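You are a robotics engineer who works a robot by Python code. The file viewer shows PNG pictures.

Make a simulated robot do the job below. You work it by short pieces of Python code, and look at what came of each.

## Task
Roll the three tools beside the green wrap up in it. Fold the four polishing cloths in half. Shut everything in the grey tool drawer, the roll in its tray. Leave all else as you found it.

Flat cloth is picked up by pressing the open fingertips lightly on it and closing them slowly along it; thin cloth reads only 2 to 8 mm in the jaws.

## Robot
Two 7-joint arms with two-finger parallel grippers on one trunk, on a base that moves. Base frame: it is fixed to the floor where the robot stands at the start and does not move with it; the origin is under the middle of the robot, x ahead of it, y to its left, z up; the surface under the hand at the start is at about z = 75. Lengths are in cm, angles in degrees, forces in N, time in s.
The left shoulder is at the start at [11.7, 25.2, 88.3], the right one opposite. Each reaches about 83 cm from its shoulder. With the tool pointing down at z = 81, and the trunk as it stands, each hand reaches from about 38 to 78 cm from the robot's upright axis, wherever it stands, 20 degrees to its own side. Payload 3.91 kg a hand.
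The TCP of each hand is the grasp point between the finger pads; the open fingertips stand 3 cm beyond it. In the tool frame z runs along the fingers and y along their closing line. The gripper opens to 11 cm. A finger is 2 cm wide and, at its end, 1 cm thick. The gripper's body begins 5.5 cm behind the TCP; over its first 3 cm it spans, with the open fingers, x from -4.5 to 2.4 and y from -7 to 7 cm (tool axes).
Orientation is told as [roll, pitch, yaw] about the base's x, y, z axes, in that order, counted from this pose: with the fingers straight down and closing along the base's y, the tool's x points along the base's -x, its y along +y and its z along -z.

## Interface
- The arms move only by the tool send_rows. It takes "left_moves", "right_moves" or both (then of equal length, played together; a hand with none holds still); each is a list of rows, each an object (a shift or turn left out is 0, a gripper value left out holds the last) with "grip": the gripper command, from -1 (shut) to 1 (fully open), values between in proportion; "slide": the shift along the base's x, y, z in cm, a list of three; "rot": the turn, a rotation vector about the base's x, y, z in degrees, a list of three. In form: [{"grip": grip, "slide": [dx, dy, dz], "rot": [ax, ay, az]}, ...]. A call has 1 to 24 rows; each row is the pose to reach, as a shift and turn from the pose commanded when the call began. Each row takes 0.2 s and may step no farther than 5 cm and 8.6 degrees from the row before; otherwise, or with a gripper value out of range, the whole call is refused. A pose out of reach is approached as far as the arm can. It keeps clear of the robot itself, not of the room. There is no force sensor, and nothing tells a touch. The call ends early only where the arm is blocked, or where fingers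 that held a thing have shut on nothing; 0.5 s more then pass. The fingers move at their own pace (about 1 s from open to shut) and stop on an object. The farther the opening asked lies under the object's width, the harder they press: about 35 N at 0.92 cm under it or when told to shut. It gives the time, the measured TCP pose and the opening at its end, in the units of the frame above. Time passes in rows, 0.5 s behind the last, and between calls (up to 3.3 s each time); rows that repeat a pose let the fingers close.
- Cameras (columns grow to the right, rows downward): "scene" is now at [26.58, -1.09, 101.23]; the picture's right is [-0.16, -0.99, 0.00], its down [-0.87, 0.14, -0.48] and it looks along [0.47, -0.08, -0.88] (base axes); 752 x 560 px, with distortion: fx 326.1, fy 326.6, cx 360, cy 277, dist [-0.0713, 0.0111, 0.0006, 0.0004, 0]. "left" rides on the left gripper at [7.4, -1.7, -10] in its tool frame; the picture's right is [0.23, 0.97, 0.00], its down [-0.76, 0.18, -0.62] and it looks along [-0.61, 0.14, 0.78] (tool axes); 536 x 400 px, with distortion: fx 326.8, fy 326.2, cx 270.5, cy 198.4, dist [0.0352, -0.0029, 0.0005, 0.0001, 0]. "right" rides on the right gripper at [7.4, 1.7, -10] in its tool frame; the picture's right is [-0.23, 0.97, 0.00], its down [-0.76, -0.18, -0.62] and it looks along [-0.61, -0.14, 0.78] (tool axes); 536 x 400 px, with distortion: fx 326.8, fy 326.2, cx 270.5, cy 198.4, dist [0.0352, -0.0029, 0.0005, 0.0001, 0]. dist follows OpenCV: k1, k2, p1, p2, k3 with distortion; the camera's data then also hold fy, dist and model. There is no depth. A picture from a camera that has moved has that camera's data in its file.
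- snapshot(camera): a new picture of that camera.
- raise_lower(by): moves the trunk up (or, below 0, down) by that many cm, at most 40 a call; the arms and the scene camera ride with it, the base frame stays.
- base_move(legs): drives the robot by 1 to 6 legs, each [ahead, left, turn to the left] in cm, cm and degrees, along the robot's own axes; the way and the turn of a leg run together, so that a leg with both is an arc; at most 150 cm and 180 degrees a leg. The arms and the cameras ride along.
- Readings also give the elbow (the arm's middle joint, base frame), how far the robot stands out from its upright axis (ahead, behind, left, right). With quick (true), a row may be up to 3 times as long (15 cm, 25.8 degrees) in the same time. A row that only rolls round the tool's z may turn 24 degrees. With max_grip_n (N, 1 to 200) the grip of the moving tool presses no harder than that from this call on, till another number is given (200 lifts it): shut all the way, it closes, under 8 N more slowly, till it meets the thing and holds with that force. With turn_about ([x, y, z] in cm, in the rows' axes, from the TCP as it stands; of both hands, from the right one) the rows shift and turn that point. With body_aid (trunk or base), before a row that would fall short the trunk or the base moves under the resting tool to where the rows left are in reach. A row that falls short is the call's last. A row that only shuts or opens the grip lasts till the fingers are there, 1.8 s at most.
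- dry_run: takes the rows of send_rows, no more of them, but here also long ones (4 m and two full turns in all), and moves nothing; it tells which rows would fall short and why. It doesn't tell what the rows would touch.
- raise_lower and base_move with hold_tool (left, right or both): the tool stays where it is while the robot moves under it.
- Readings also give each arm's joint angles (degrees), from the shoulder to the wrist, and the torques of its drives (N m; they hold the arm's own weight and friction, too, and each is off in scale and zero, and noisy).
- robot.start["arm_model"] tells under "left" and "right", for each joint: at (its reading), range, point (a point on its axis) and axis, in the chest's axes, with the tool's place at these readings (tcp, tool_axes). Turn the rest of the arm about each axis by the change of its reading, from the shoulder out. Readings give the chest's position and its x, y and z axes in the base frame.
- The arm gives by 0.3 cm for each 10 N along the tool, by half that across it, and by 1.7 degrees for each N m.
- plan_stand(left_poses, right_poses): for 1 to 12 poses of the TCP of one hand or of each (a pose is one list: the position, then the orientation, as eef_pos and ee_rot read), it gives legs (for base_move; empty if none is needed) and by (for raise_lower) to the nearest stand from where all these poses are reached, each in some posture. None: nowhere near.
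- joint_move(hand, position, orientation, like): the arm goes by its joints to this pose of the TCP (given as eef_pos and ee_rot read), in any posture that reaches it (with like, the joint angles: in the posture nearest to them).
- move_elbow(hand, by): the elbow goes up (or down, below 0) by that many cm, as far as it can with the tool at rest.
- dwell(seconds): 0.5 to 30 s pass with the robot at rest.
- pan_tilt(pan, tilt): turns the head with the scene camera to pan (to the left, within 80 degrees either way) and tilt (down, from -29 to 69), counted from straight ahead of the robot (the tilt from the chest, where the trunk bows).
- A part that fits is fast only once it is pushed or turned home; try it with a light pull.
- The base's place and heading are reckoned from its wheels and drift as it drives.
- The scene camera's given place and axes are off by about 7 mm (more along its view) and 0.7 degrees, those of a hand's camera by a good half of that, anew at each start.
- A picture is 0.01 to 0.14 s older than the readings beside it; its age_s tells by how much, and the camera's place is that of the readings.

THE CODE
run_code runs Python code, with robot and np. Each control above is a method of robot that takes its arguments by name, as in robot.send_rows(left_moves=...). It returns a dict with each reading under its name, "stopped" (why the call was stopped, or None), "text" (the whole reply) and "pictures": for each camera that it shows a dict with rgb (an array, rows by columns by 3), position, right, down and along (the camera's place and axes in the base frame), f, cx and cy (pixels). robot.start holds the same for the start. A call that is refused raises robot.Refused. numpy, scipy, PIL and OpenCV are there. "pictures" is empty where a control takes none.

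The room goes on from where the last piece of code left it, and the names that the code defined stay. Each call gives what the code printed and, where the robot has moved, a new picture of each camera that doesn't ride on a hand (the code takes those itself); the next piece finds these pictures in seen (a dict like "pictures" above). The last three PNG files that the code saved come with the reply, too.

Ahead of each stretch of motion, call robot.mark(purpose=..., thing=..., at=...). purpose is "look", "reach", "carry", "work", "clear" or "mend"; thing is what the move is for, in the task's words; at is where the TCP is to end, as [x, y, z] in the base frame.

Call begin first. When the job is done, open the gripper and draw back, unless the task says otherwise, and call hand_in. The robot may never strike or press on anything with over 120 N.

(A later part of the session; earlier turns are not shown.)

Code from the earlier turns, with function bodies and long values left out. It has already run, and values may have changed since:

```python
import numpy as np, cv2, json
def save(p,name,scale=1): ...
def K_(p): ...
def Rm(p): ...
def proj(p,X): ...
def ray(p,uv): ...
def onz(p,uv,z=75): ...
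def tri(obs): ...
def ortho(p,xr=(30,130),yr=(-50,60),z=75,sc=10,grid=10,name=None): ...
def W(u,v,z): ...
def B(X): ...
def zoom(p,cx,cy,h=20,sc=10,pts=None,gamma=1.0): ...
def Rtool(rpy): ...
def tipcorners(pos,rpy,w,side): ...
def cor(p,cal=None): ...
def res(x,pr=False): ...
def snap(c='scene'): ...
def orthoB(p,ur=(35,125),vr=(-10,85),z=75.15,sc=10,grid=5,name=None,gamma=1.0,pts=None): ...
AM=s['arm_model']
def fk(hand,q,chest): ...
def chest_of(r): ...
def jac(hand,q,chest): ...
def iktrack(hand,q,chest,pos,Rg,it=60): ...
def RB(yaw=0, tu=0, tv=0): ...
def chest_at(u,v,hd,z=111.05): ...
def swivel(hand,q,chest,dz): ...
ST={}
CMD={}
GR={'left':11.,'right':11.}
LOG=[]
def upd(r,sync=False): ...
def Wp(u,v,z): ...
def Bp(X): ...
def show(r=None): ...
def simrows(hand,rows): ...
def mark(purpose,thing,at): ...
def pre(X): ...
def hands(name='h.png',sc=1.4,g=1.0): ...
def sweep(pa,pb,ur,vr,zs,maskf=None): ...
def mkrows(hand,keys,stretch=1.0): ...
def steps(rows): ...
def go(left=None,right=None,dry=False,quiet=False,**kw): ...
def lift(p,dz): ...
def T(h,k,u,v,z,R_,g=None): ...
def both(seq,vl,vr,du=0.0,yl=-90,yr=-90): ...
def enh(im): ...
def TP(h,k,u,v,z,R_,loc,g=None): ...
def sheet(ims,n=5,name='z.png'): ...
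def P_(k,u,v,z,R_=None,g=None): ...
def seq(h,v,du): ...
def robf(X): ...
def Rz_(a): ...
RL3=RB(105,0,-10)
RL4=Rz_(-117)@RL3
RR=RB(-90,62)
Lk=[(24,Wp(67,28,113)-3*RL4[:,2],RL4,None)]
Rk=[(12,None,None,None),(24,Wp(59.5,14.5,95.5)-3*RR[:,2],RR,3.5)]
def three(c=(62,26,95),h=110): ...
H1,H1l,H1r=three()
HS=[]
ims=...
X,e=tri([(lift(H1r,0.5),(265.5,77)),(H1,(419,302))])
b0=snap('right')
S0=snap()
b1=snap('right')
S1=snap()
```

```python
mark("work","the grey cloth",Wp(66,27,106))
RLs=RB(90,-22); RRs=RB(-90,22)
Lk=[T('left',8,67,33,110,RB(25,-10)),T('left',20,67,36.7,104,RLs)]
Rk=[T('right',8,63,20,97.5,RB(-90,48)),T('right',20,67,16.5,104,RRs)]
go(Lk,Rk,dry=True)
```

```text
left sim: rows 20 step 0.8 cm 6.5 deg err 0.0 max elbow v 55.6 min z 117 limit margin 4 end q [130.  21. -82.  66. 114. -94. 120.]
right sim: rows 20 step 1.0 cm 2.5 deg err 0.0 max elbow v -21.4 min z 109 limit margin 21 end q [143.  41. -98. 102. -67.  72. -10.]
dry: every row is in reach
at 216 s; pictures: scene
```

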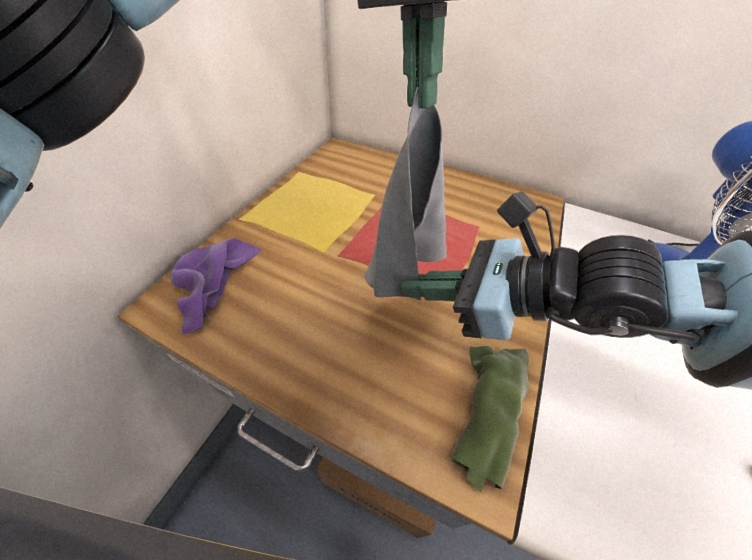

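```python
go(Lk,Rk)
H2,H2l,H2r=three((67,27,94),h=140)
```

```text
l tcp [ 67.03  37.8  107.06] d [ 0.03 -0.03  0.01] rot err 0.2 w 0.2 elb [ 39.   55.6 117.2] q [131  22 -84  66 116 -93 120] tq [21.25  0.93  7.57  0.31  0.16 -0.01  0.12]
r tcp [ 67.    15.42 106.35] d [0.   0.04 0.04] rot err 0.2 w 0.2 elb [ 58.9 -21.4 120.7] q [143  41 -97 102 -67  73 -10] tq [15.09 -2.27 11.57 -1.22  0.25 -0.15  0.18]
t 220.1 stopped None chest [22.24, 3.68, 111.29]
at 221 s; pictures: scene, s.png, h.png
```

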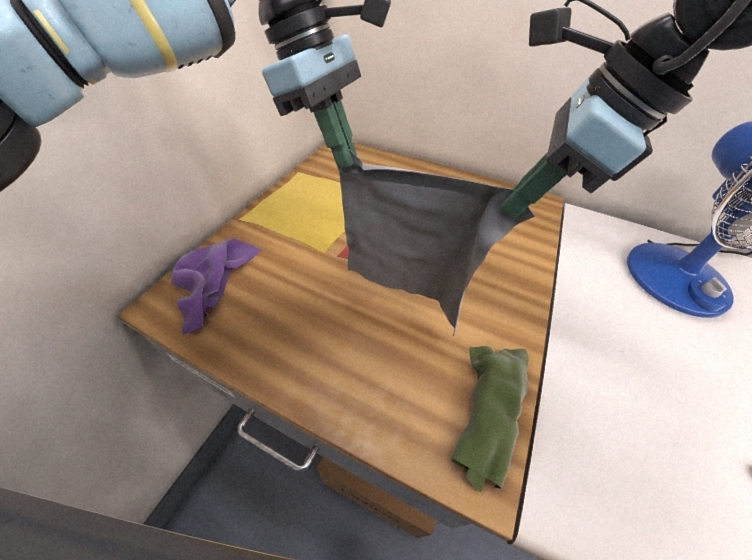

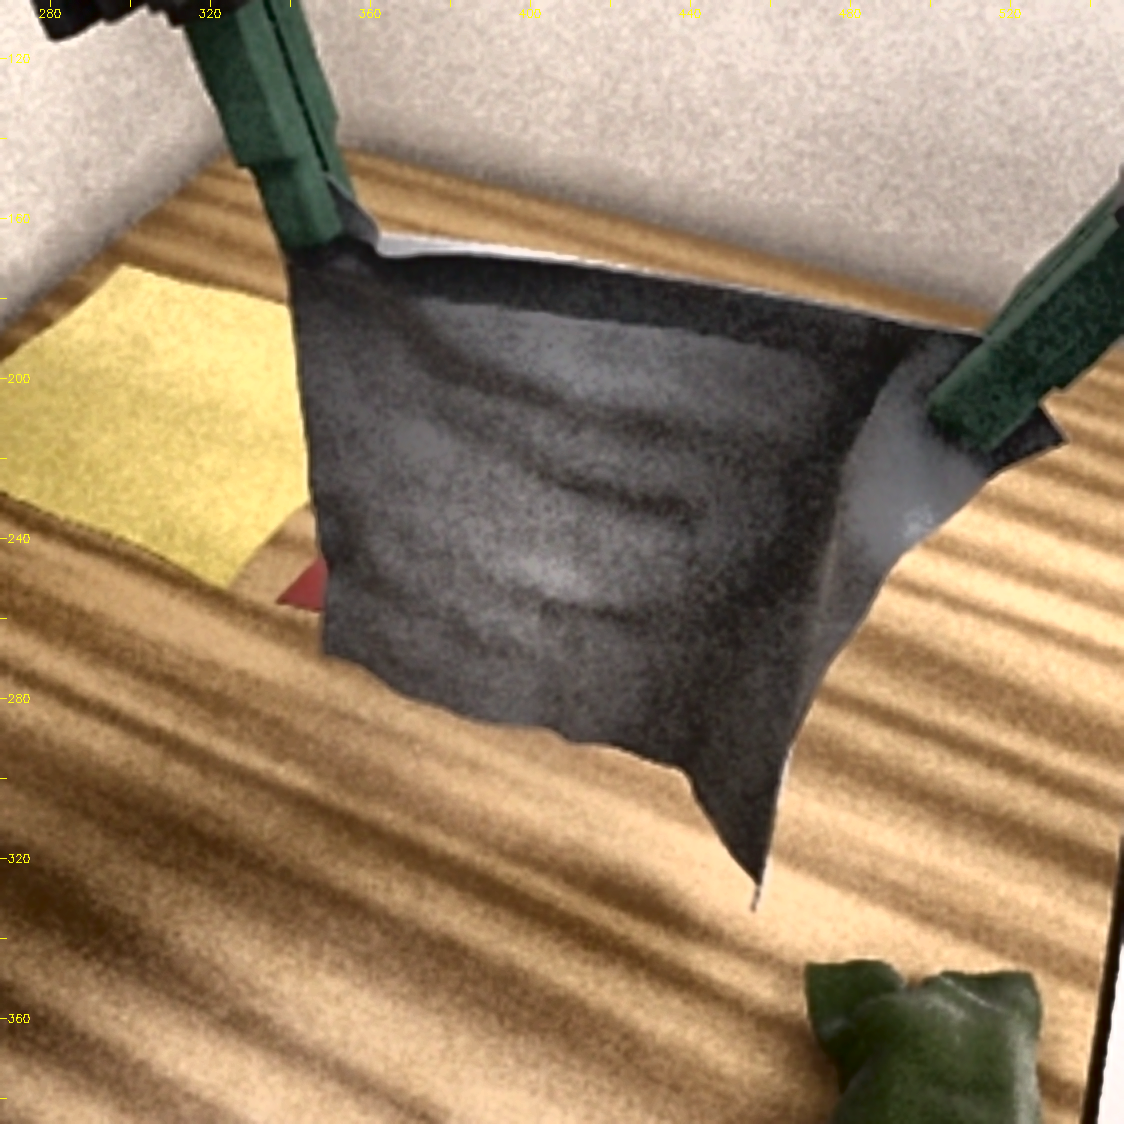

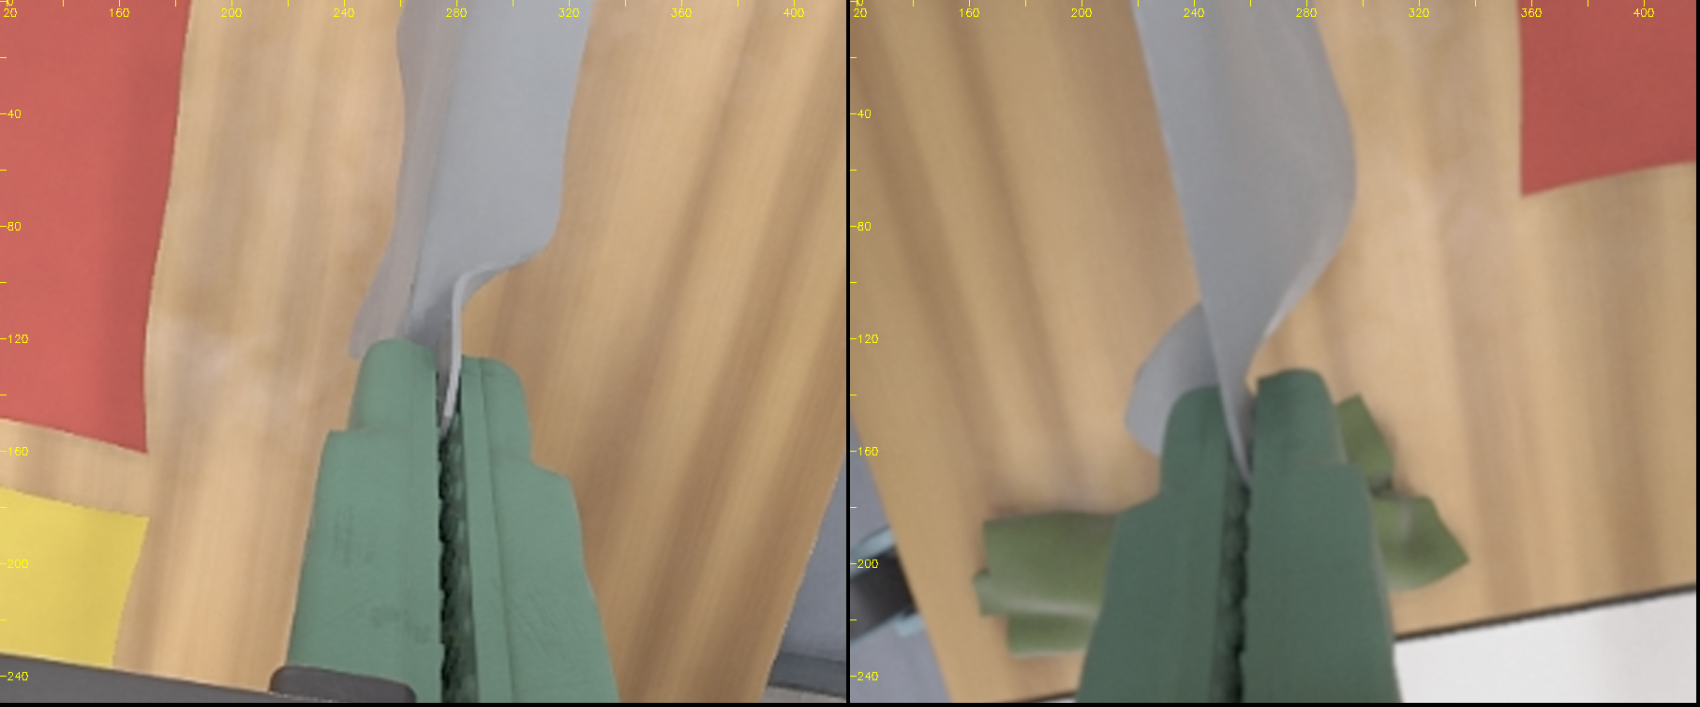

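```python
RLs=RB(90,-28,-12); RRs=RB(-90,4,-12)
Lk=[T('left',10,73,36.6,102,RLs)]; Rk=[T('right',10,73,15.6,102,RRs)]
go(Lk,Rk,dry=True)
```

```text
left sim: rows 10 step 0.7 cm 1.6 deg err 0.0 max elbow v 55.6 min z 115 limit margin 23 end q [127.  20. -82.  60. 112. -81. 109.]
right sim: rows 10 step 0.7 cm 2.6 deg err 0.0 max elbow v -15.5 min z 121 limit margin 24 end q [ 146.   30. -105.   93.  -78.   82.  -11.]
dry: every row is in reach
at 222 s; pictures: scene
```

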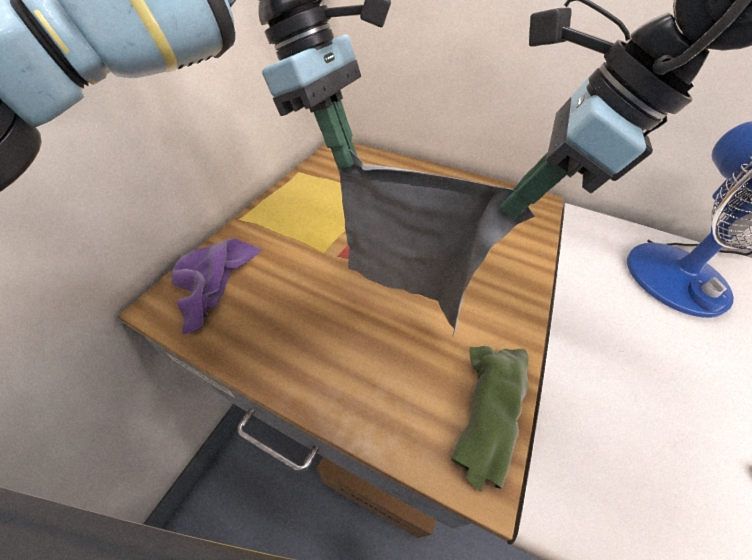

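```python
go(Lk,Rk)
H3,H3l,H3r=three((72,26,91),h=130)
```

```text
l tcp [ 72.41  38.02 104.89] d [-0.04  0.01  0.03] rot err 0.2 w 0.2 elb [ 39.9  55.  114.8] q [126  20 -82  60 112 -82 109] tq [21.67  0.83  8.13  1.21  0.18  0.13  0.06]
r tcp [ 72.43  15.4  104.43] d [ 0.05  0.   -0.03] rot err 0.2 w 0.2 elb [ 59.4 -15.3 123.3] q [ 146   30 -106   92  -78   81  -11] tq [16.47 -1.46 10.79 -2.27 -0.12  0.2   0.23]
t 224.5 stopped None chest [22.19, 3.7, 111.46]
at 225 s; pictures: scene, s.png, h.png
```

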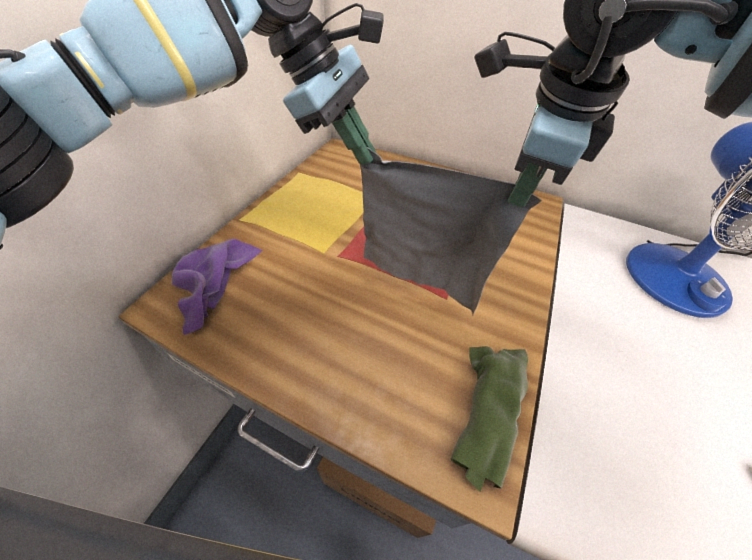

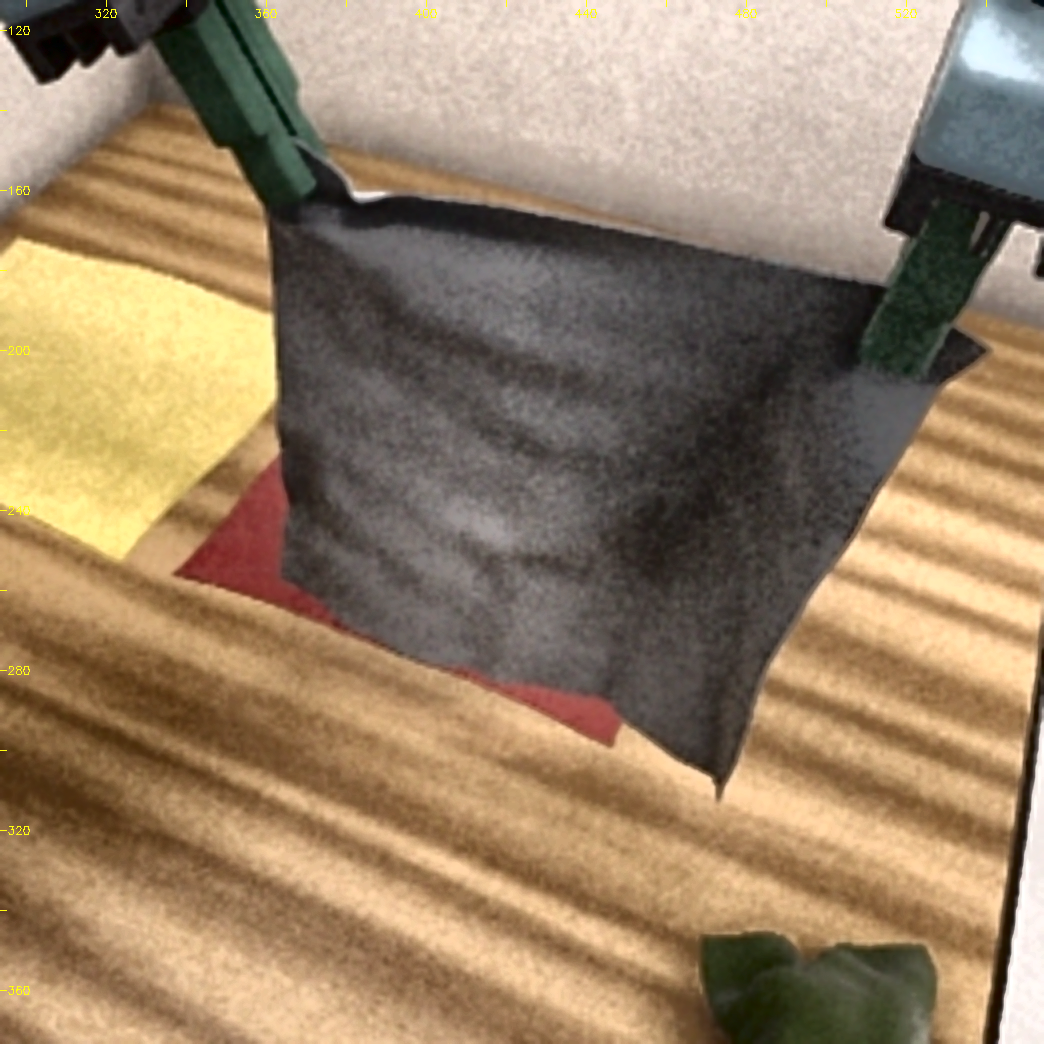

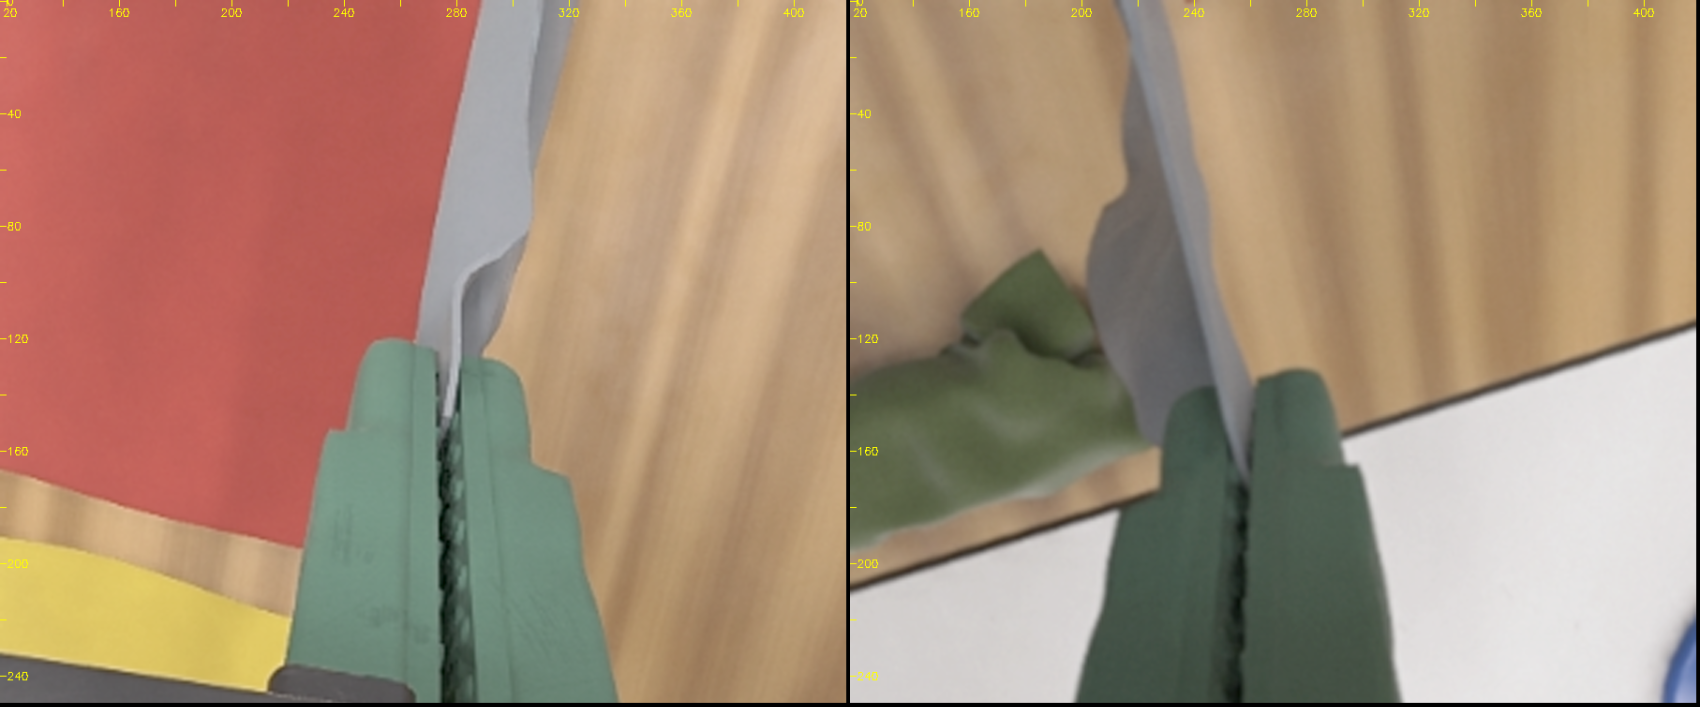

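```python
seq=[(3,72.6,99.8,-12),(8,66,96.2,-9),(14,57,87,-4),(19,49.6,79,0),(23,46.5,76.1,0)]
Lk=[T('left',k,u,36.8,z+0.2,RB(90,-26,tv)) for k,u,z,tv in seq]; Rk=[T('right',k,u,15.8,z,RB(-90,4,tv)) for k,u,z,tv in seq]
go(Lk,Rk,dry=True)
```

```text
left sim: rows 23 step 2.4 cm 1.1 deg err 0.0 max elbow v 66.9 min z 104 limit margin 26 end q [104.  53. -98. 118.  92. -58. 131.]
right sim: rows 23 step 2.4 cm 1.1 deg err 0.0 max elbow v -8.8 min z 111 limit margin 16 end q [ 123.   19. -120.  128. -109.   63.   41.]
dry: every row is in reach
at 225 s; pictures: scene
```

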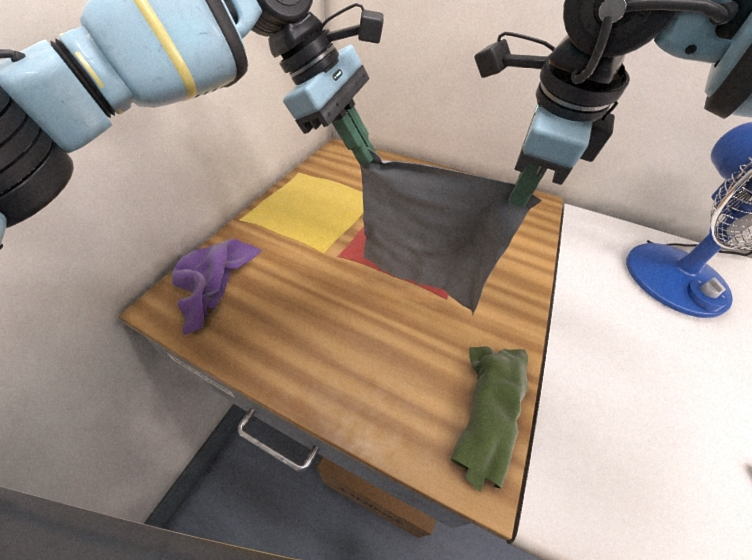

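```python
seq=[(3,72.6,99.8,-12,-27),(8,66,96.2,-9,-23),(14,57,87,-4,-16),(19,50,79,0,-11),(23,47,76.0,0,-10)]
Lk=[T('left',k,u,36.8,z+0.1,RB(90,tu,tv)) for k,u,z,tv,tu in seq]; Rk=[T('right',k,u,15.8,z,RB(-90,4,tv)) for k,u,z,tv,tu in seq]
w_,ev=simrows('left',mkrows('left',Lk)); assert ev<66
mark("carry","the grey cloth",Wp(47,26,79))
go(Lk,Rk)
H4,H4l,H4r=three((58,26,76),h=140)
```

```text
left sim: rows 23 step 2.3 cm 1.6 deg err 0.0 max elbow v 64.8 min z 106 limit margin 23 end q [ 112.   44. -105.  121.   80.  -67.  148.]
l tcp [46.98 37.32 79.37] d [-0.02  0.    0.05] rot err 0.3 w 0.2 elb [ 29.6  64.8 106.3] q [ 112   44 -105  121   81  -67  148] tq [14.58  1.6   8.14  3.05  0.06 -0.1   0.11]
r tcp [47.02 15.57 78.6 ] d [ 0.02 -0.02  0.08] rot err 0.1 w 0.2 elb [ 62.2  -9.1 110.7] q [ 123   20 -119  127 -108   63   40] tq [12.54 -1.41  8.97  2.58  0.35 -0.02  0.21]
t 230.3 stopped None chest [22.21, 3.69, 111.35]
at 230 s; pictures: scene, s.png, h.png
```

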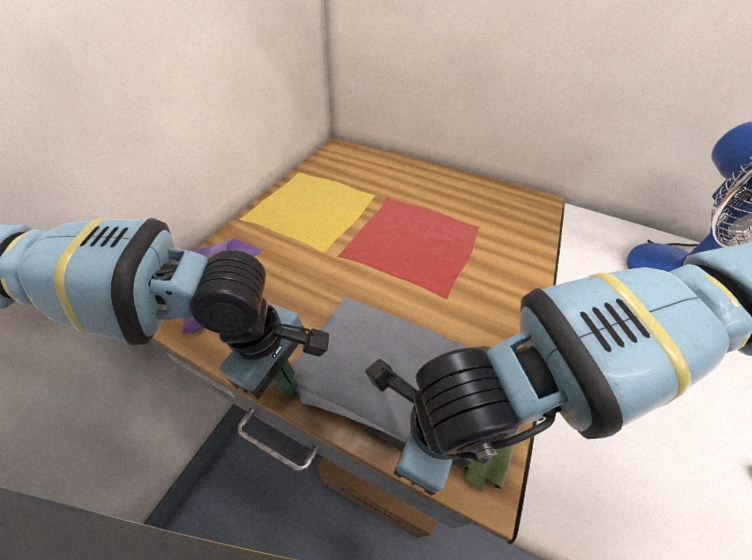

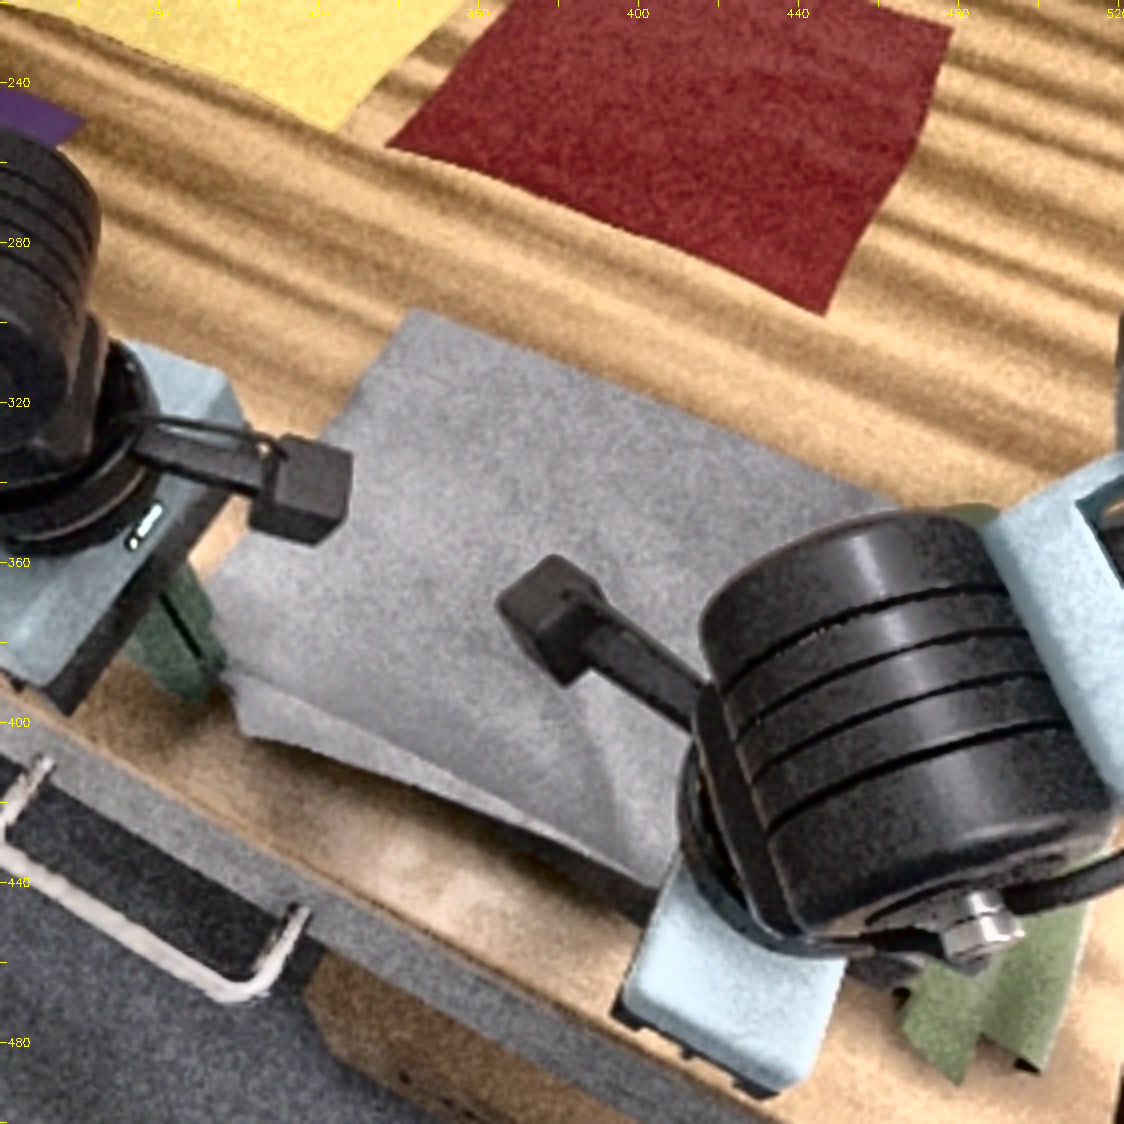

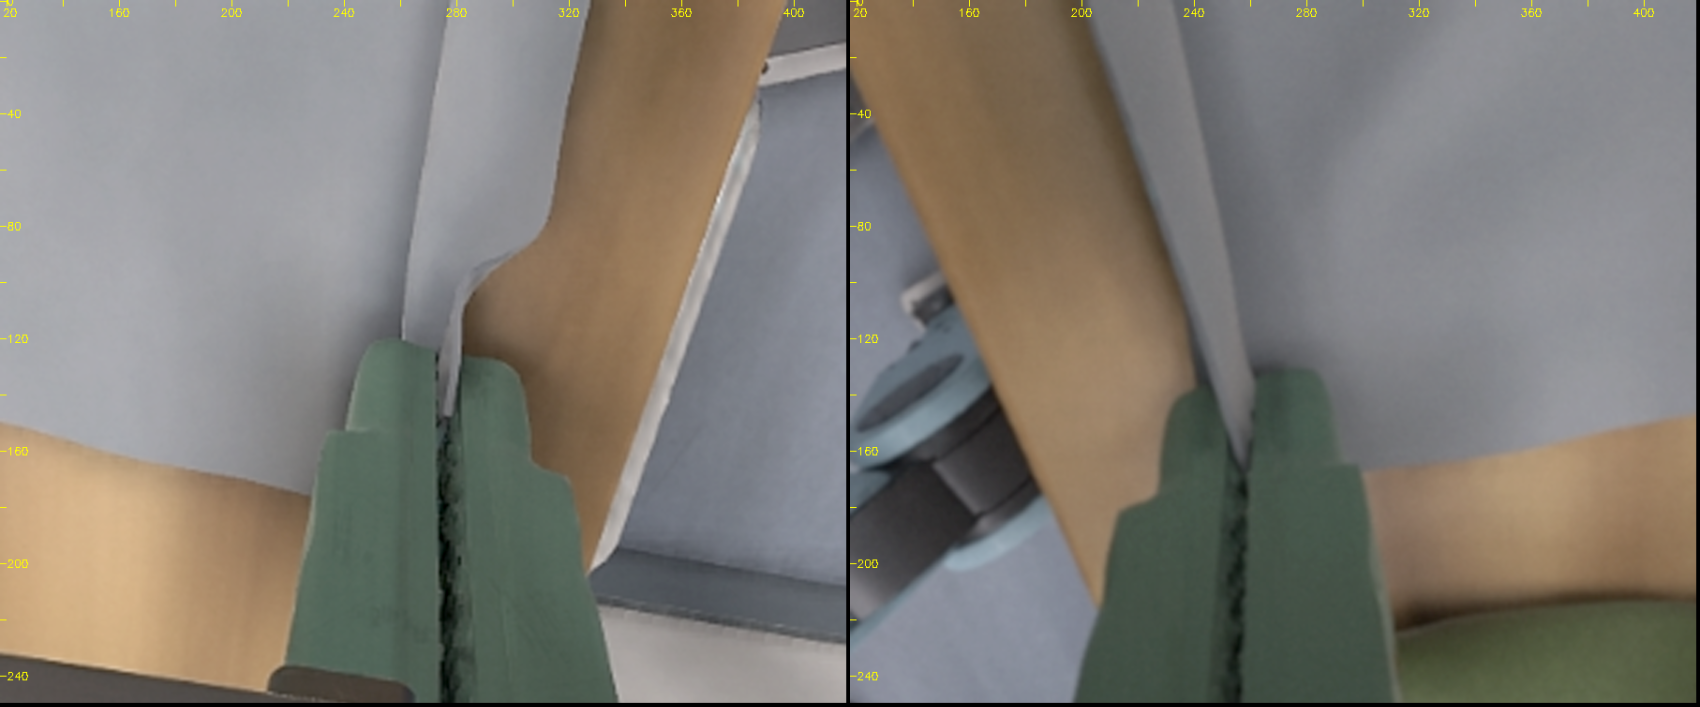

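```python
mark("clear","the grey cloth",Wp(55,44,88))
Lk=[T('left',2,46.4,36.8,76.2,RB(90,-10),1.5),T('left',6,44.3,36.8,76.5,RB(90,-8,4),4.2),T('left',9,45.5,37,80.5,RB(85,-6,6)),T('left',22,56,46,86,RB(0))]
Rk=[T('right',2,46.4,15.8,76.1,RB(-90,4),1.5),T('right',6,44.3,15.8,76.4,RB(-90,4,4),4.2),T('right',9,45,15,80.5,RB(-90,4,4)),T('right',22,55,1,88,RB(-90,0))]
w_,ev=simrows('left',mkrows('left',Lk)); assert ev<66
go(Lk,Rk)
H5=snap(); save(H5,'s.png',2); orthoB(H5,ur=(38,108),vr=(-5,80),sc=12,name='a.png')
```

```text
left sim: rows 22 step 1.8 cm 8.5 deg err 0.0 max elbow v 65.1 min z 106 limit margin 20 end q [124.  42. -99. 103.  92. -83.  42.]
l tcp [55.94 46.01 89.28] d [-0.06  0.01  0.01] rot err 0.2 w 4.28 elb [ 31.2  64.1 111.9] q [124  42 -99 103  92 -83  42] tq [17.91 -0.4   8.75  1.5   0.14 -0.25  0.18]
r tcp [55.04  0.97 90.56] d [ 0.04 -0.03  0.03] rot err 0.1 w 4.28 elb [ 56.2 -28.8 117.6] q [ 143   55 -118  138  -87   74    8] tq [10.43 -3.58  9.43  0.24  0.22 -0.03  0.26]
t 235.5 stopped None chest [22.22, 3.7, 111.32]
at 236 s; pictures: scene, s.png, a.png
```

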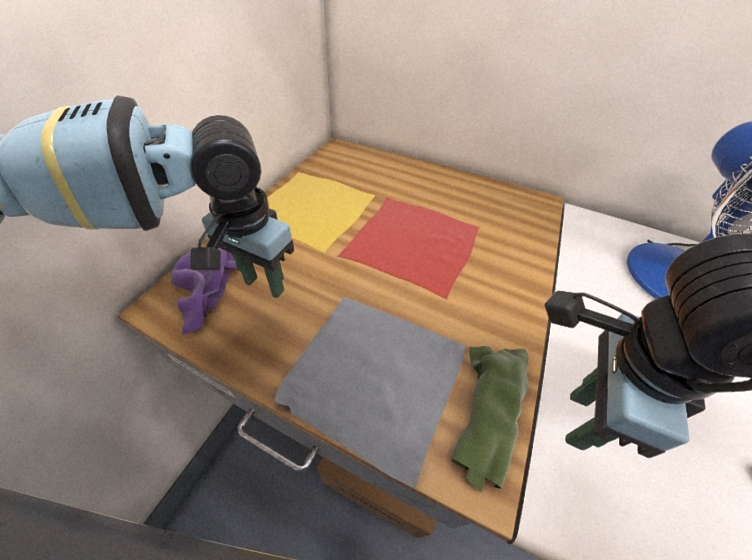

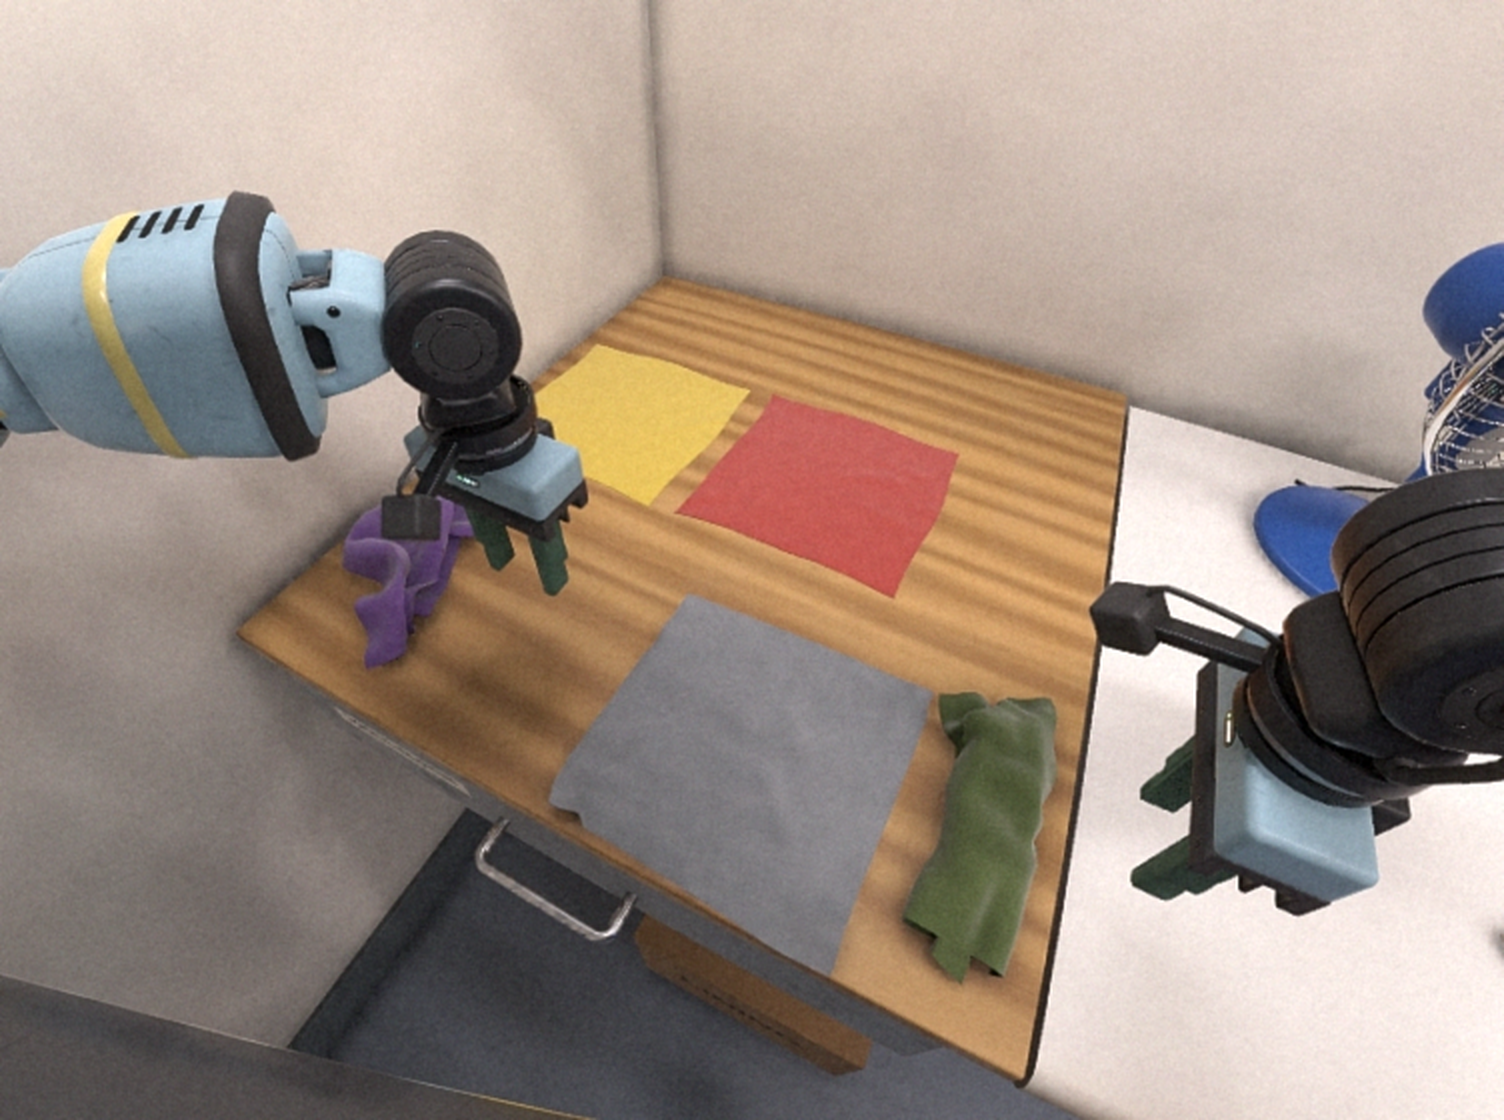

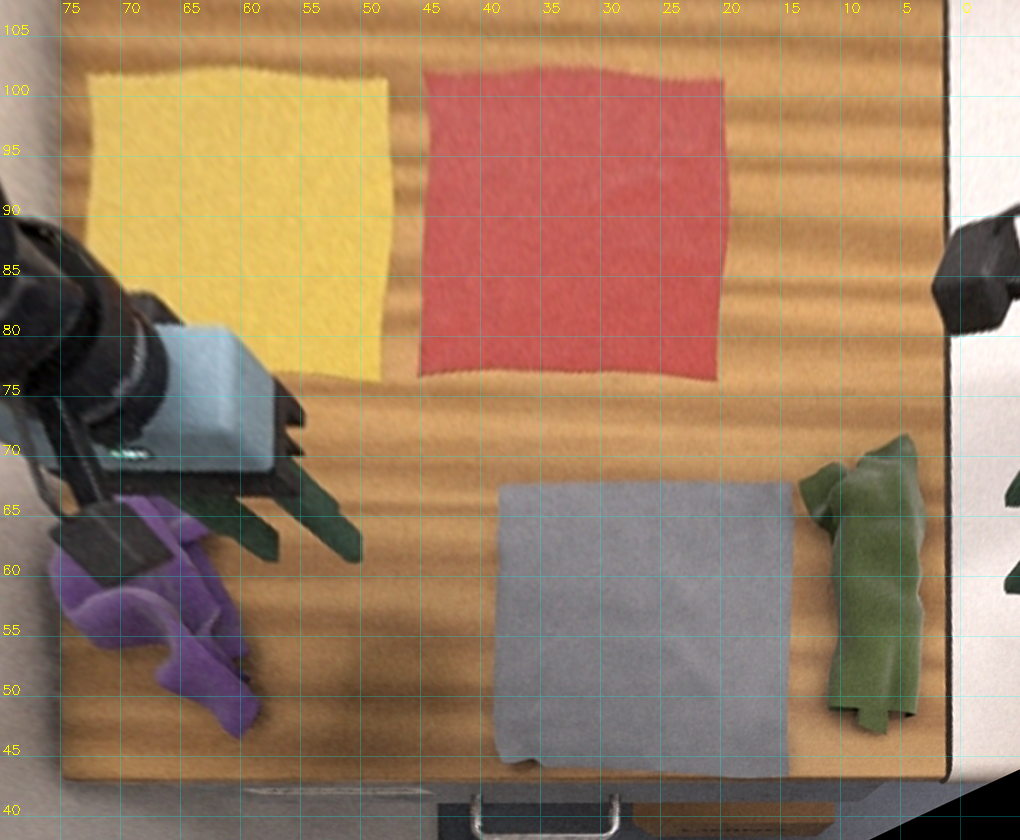

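```python
import inspect
names=['snap','save','zoom','sheet','hands','three','orthoB','lift','proj','onz','tri','RB','P_','T','TP','both','go','simrows','mkrows','iktrack','chest_at','upd','show','mark','Wp','Bp']
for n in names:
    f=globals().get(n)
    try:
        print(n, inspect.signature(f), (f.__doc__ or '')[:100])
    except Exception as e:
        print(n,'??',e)
p=snap('scene')
save(p['rgb'],'s.png') if 'rgb' in p else None
print({k:(v if k!='rgb' else v.shape) for k,v in p.items()})
print(CMD,GR)
print([k for k in ST.keys()])
```

```text
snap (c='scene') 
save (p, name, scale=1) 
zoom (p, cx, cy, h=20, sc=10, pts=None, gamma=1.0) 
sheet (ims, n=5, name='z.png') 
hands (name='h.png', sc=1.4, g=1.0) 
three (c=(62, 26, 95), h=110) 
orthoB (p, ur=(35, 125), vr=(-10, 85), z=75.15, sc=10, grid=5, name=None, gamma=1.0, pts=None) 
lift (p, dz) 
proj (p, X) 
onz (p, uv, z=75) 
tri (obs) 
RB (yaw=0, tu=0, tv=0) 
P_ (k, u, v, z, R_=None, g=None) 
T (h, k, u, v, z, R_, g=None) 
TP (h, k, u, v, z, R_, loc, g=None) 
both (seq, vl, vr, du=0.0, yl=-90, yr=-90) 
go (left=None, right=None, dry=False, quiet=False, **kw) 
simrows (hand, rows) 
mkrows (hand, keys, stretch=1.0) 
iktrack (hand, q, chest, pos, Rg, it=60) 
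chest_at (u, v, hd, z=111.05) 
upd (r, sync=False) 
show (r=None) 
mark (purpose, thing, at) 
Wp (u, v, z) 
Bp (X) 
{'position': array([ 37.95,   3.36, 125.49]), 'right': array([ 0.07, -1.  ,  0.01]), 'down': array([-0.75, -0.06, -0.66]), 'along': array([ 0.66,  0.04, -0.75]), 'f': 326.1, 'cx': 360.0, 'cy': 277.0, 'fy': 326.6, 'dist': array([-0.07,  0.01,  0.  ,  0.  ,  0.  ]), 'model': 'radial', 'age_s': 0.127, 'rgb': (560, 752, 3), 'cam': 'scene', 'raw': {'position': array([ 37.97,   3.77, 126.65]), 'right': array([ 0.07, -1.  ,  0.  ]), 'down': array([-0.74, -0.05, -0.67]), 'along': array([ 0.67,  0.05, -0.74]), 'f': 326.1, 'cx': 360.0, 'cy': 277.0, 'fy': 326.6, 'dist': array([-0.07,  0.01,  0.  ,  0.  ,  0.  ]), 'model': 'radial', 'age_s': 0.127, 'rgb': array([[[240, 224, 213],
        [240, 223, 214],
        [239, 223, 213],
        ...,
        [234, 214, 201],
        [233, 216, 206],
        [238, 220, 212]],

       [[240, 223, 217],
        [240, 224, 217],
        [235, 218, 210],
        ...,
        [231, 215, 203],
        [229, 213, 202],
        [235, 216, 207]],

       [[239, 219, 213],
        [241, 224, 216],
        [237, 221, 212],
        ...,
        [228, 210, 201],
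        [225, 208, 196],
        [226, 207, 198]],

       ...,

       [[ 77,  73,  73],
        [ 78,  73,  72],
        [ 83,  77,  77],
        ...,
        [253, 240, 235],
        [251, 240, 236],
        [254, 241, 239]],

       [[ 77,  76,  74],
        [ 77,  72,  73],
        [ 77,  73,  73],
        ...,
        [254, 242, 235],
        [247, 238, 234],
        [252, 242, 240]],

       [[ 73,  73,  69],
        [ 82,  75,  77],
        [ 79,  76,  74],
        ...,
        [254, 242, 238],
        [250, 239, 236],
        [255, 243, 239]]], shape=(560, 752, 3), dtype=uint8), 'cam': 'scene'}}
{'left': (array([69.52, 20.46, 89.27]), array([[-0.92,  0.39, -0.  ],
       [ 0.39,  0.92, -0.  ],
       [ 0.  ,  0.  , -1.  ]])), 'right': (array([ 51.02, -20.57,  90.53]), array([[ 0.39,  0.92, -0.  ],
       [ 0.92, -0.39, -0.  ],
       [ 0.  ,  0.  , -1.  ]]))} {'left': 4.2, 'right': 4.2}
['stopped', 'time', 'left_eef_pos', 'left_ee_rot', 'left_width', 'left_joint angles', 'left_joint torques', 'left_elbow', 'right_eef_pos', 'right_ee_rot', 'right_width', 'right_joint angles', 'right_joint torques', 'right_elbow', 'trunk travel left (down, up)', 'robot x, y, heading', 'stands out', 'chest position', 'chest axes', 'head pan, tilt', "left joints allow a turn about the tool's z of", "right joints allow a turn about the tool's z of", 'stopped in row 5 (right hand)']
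at 236 s; pictures: s.png
```

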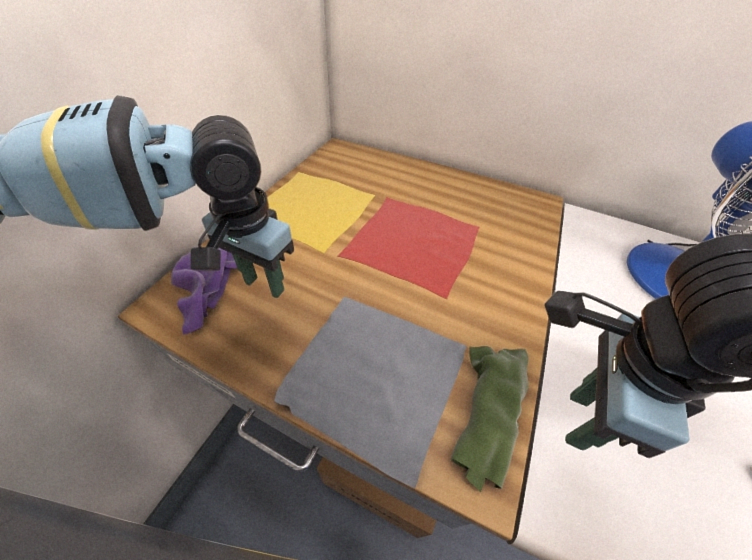

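```python
print({k:ST[k] for k in ST})
from PIL import Image
im=Image.fromarray(p['rgb'][300:560,100:540]).resize((440*3,260*3),Image.BICUBIC); im.save('z.png')
```

```text
{'stopped': None, 'time': 235.5, 'left_eef_pos': [69.47, 20.5, 89.28], 'left_ee_rot': [0.2, 0.1, -23.0], 'left_width': 4.28, 'left_joint angles': [123.8, 41.8, -99.1, 103.0, 91.6, -83.4, 41.9], 'left_joint torques': [17.91, -0.4, 8.75, 1.5, 0.14, -0.25, 0.18], 'left_elbow': [53.78, 46.8, 111.91], 'right_eef_pos': [51.04, -20.61, 90.56], 'right_ee_rot': [0.0, 0.1, -113.1], 'right_width': 4.28, 'right_joint angles': [143.2, 54.6, -118.1, 137.5, -86.9, 74.4, 8.2], 'right_joint torques': [10.43, -3.58, 9.43, 0.24, 0.22, -0.03, 0.26], 'right_elbow': [40.5, -48.5, 117.58], 'trunk travel left (down, up)': [-36.7, 14.7], 'robot x, y, heading': [16.81, 4.03, -3.7], 'stands out': [56.0, 30.0, 52.0, 58.0], 'chest position': [22.22, 3.7, 111.32], 'chest axes': [[0.868, -0.0612, -0.4927], [0.0703, 0.9975, -0.0001], [0.4915, -0.0346, 0.8702]], 'head pan, tilt': [8.1, 48.0], "left joints allow a turn about the tool's z of": [210.0, -130.0], "right joints allow a turn about the tool's z of": [160.0, -180.0], 'stopped in row 5 (right hand)': 'the held thing left the tool; the commanded pose is now the measured one'}
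at 236 s; pictures: z.png
```

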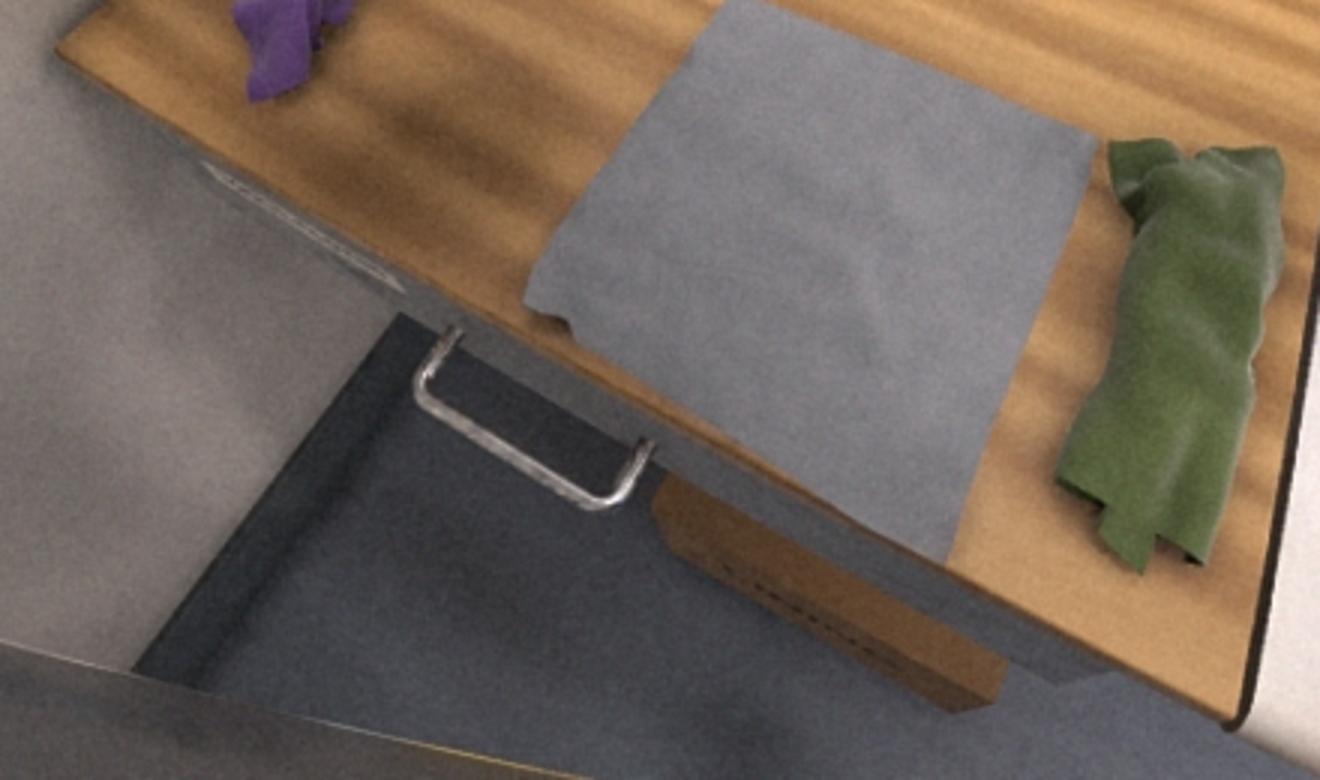

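```python
for h in('left','right'):
    print(h,np.array(AM[h]['range']).tolist())
ch=chest_of(ST)
for h in('left','right'):
    t,Rt,pts,J=jac(h,ST[h+'_joint angles'],ch)
    print(h,np.round([Bp(x) for x in pts],1))
print(LOG[-1])
print(robot.start['text'][:3000])
```

```text
left [[-66.0, 170.0], [-23.0, 147.0], [-147.0, 147.0], [2.0, 144.0], [-164.0, 164.0], [-115.0, 115.0], [-172.0, 172.0]]
right [[-66.0, 170.0], [-23.0, 147.0], [-147.0, 147.0], [2.0, 144.0], [-164.0, 164.0], [-115.0, 115.0], [-172.0, 172.0]]
left [[ 14.7  29.9 110.3]
 [ 12.5  36.5 110.3]
 [ 17.3  45.2 110.9]
 [ 31.3  64.1 111.9]
 [ 40.5  59.8 110.8]
 [ 56.   45.9 108.3]
 [ 56.   45.9 102.8]]
right [[ 26.6  -4.6 110.3]
 [ 28.8 -11.2 110.3]
 [ 36.5 -17.2 112.7]
 [ 56.3 -28.8 117.6]
 [ 57.9 -19.  115.2]
 [ 55.    0.9 109.6]
 [ 55.    1.  104.1]]
time: 235.5
left_eef_pos: [69.47, 20.5, 89.28]
left_ee_rot: [0.2, 0.1, -23.0]
left_width: 4.28
left_joint angles: [123.8, 41.8, -99.1, 103.0, 91.6, -83.4, 41.9]
left_joint torques: [17.91, -0.4, 8.75, 1.5, 0.14, -0.25, 0.18]
left_elbow: [53.78, 46.8, 111.91]
right_eef_pos: [51.04, -20.61, 90.56]
right_ee_rot: [0.0, 0.1, -113.1]
right_width: 4.28
right_joint angles: [143.2, 54.6, -118.1, 137.5, -86.9, 74.4, 8.2]
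right_joint torques: [10.43, -3.58, 9.43, 0.24, 0.22, -0.03, 0.26]
right_elbow: [40.5, -48.5, 117.58]
left joints allow a turn about the tool's z of: [210.0, -130.0]
right joints allow a turn about the tool's z of: [160.0, -180.0]
trunk travel left (down, up): [-36.7, 14.7]
robot x, y, heading: [16.81, 4.03, -3.7]
stands out: [56.0, 30.0, 52.0, 58.0]
chest position: [22.22, 3.7, 111.32]
chest axes: [[0.868, -0.0612, -0.4927], [0.0703, 0.9975, -0.0001], [0.4915, -0.0346, 0.8702]]
head pan, tilt: [8.1, 48.0]
time: 0.0
left_eef_pos: [44.28, 24.6, 85.78]
left_ee_rot: [-0.1, 0.1, 0.0]
left_width: 11.0
left_joint angles: [155.5, 56.3, -85.8, 121.6, 114.0, -102.8, 68.5]
left_joint torques: [13.24, -2.36, 7.36, -0.45, 0.01, -0.07, 0.08]
left_elbow: [30.9, 51.19, 96.8]
right_eef_pos: [48.43, -7.64, 84.49]
right_ee_rot: [0.4, 0.0, 0.1]
right_width: 11.0
right_joint angles: [151.3, 26.5, -85.9, 105.9, -69.9, 96.8, -98.7]
right_joint torques: [14.46, -0.97, 11.33, -1.23, 0.26, -0.04, 0.18]
right_elbow: [41.02, -37.3, 98.7]
trunk travel left (down, up): [-14.7, 36.7]
robot x, y, heading: [-0.38, -0.12, -0.0]
stands out: [53.0, 32.0, 58.0, 43.0]
chest position: [10.22, -0.0, 89.59]
chest axes: [[0.7414, 0.0, -0.6711], [0.0, 1.0, 0.0], [0.6711, 0.0, 0.7414]]
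head pan, tilt: [-9.1, 61.6]
at 236 s; pictures: none, as the robot has not moved
```

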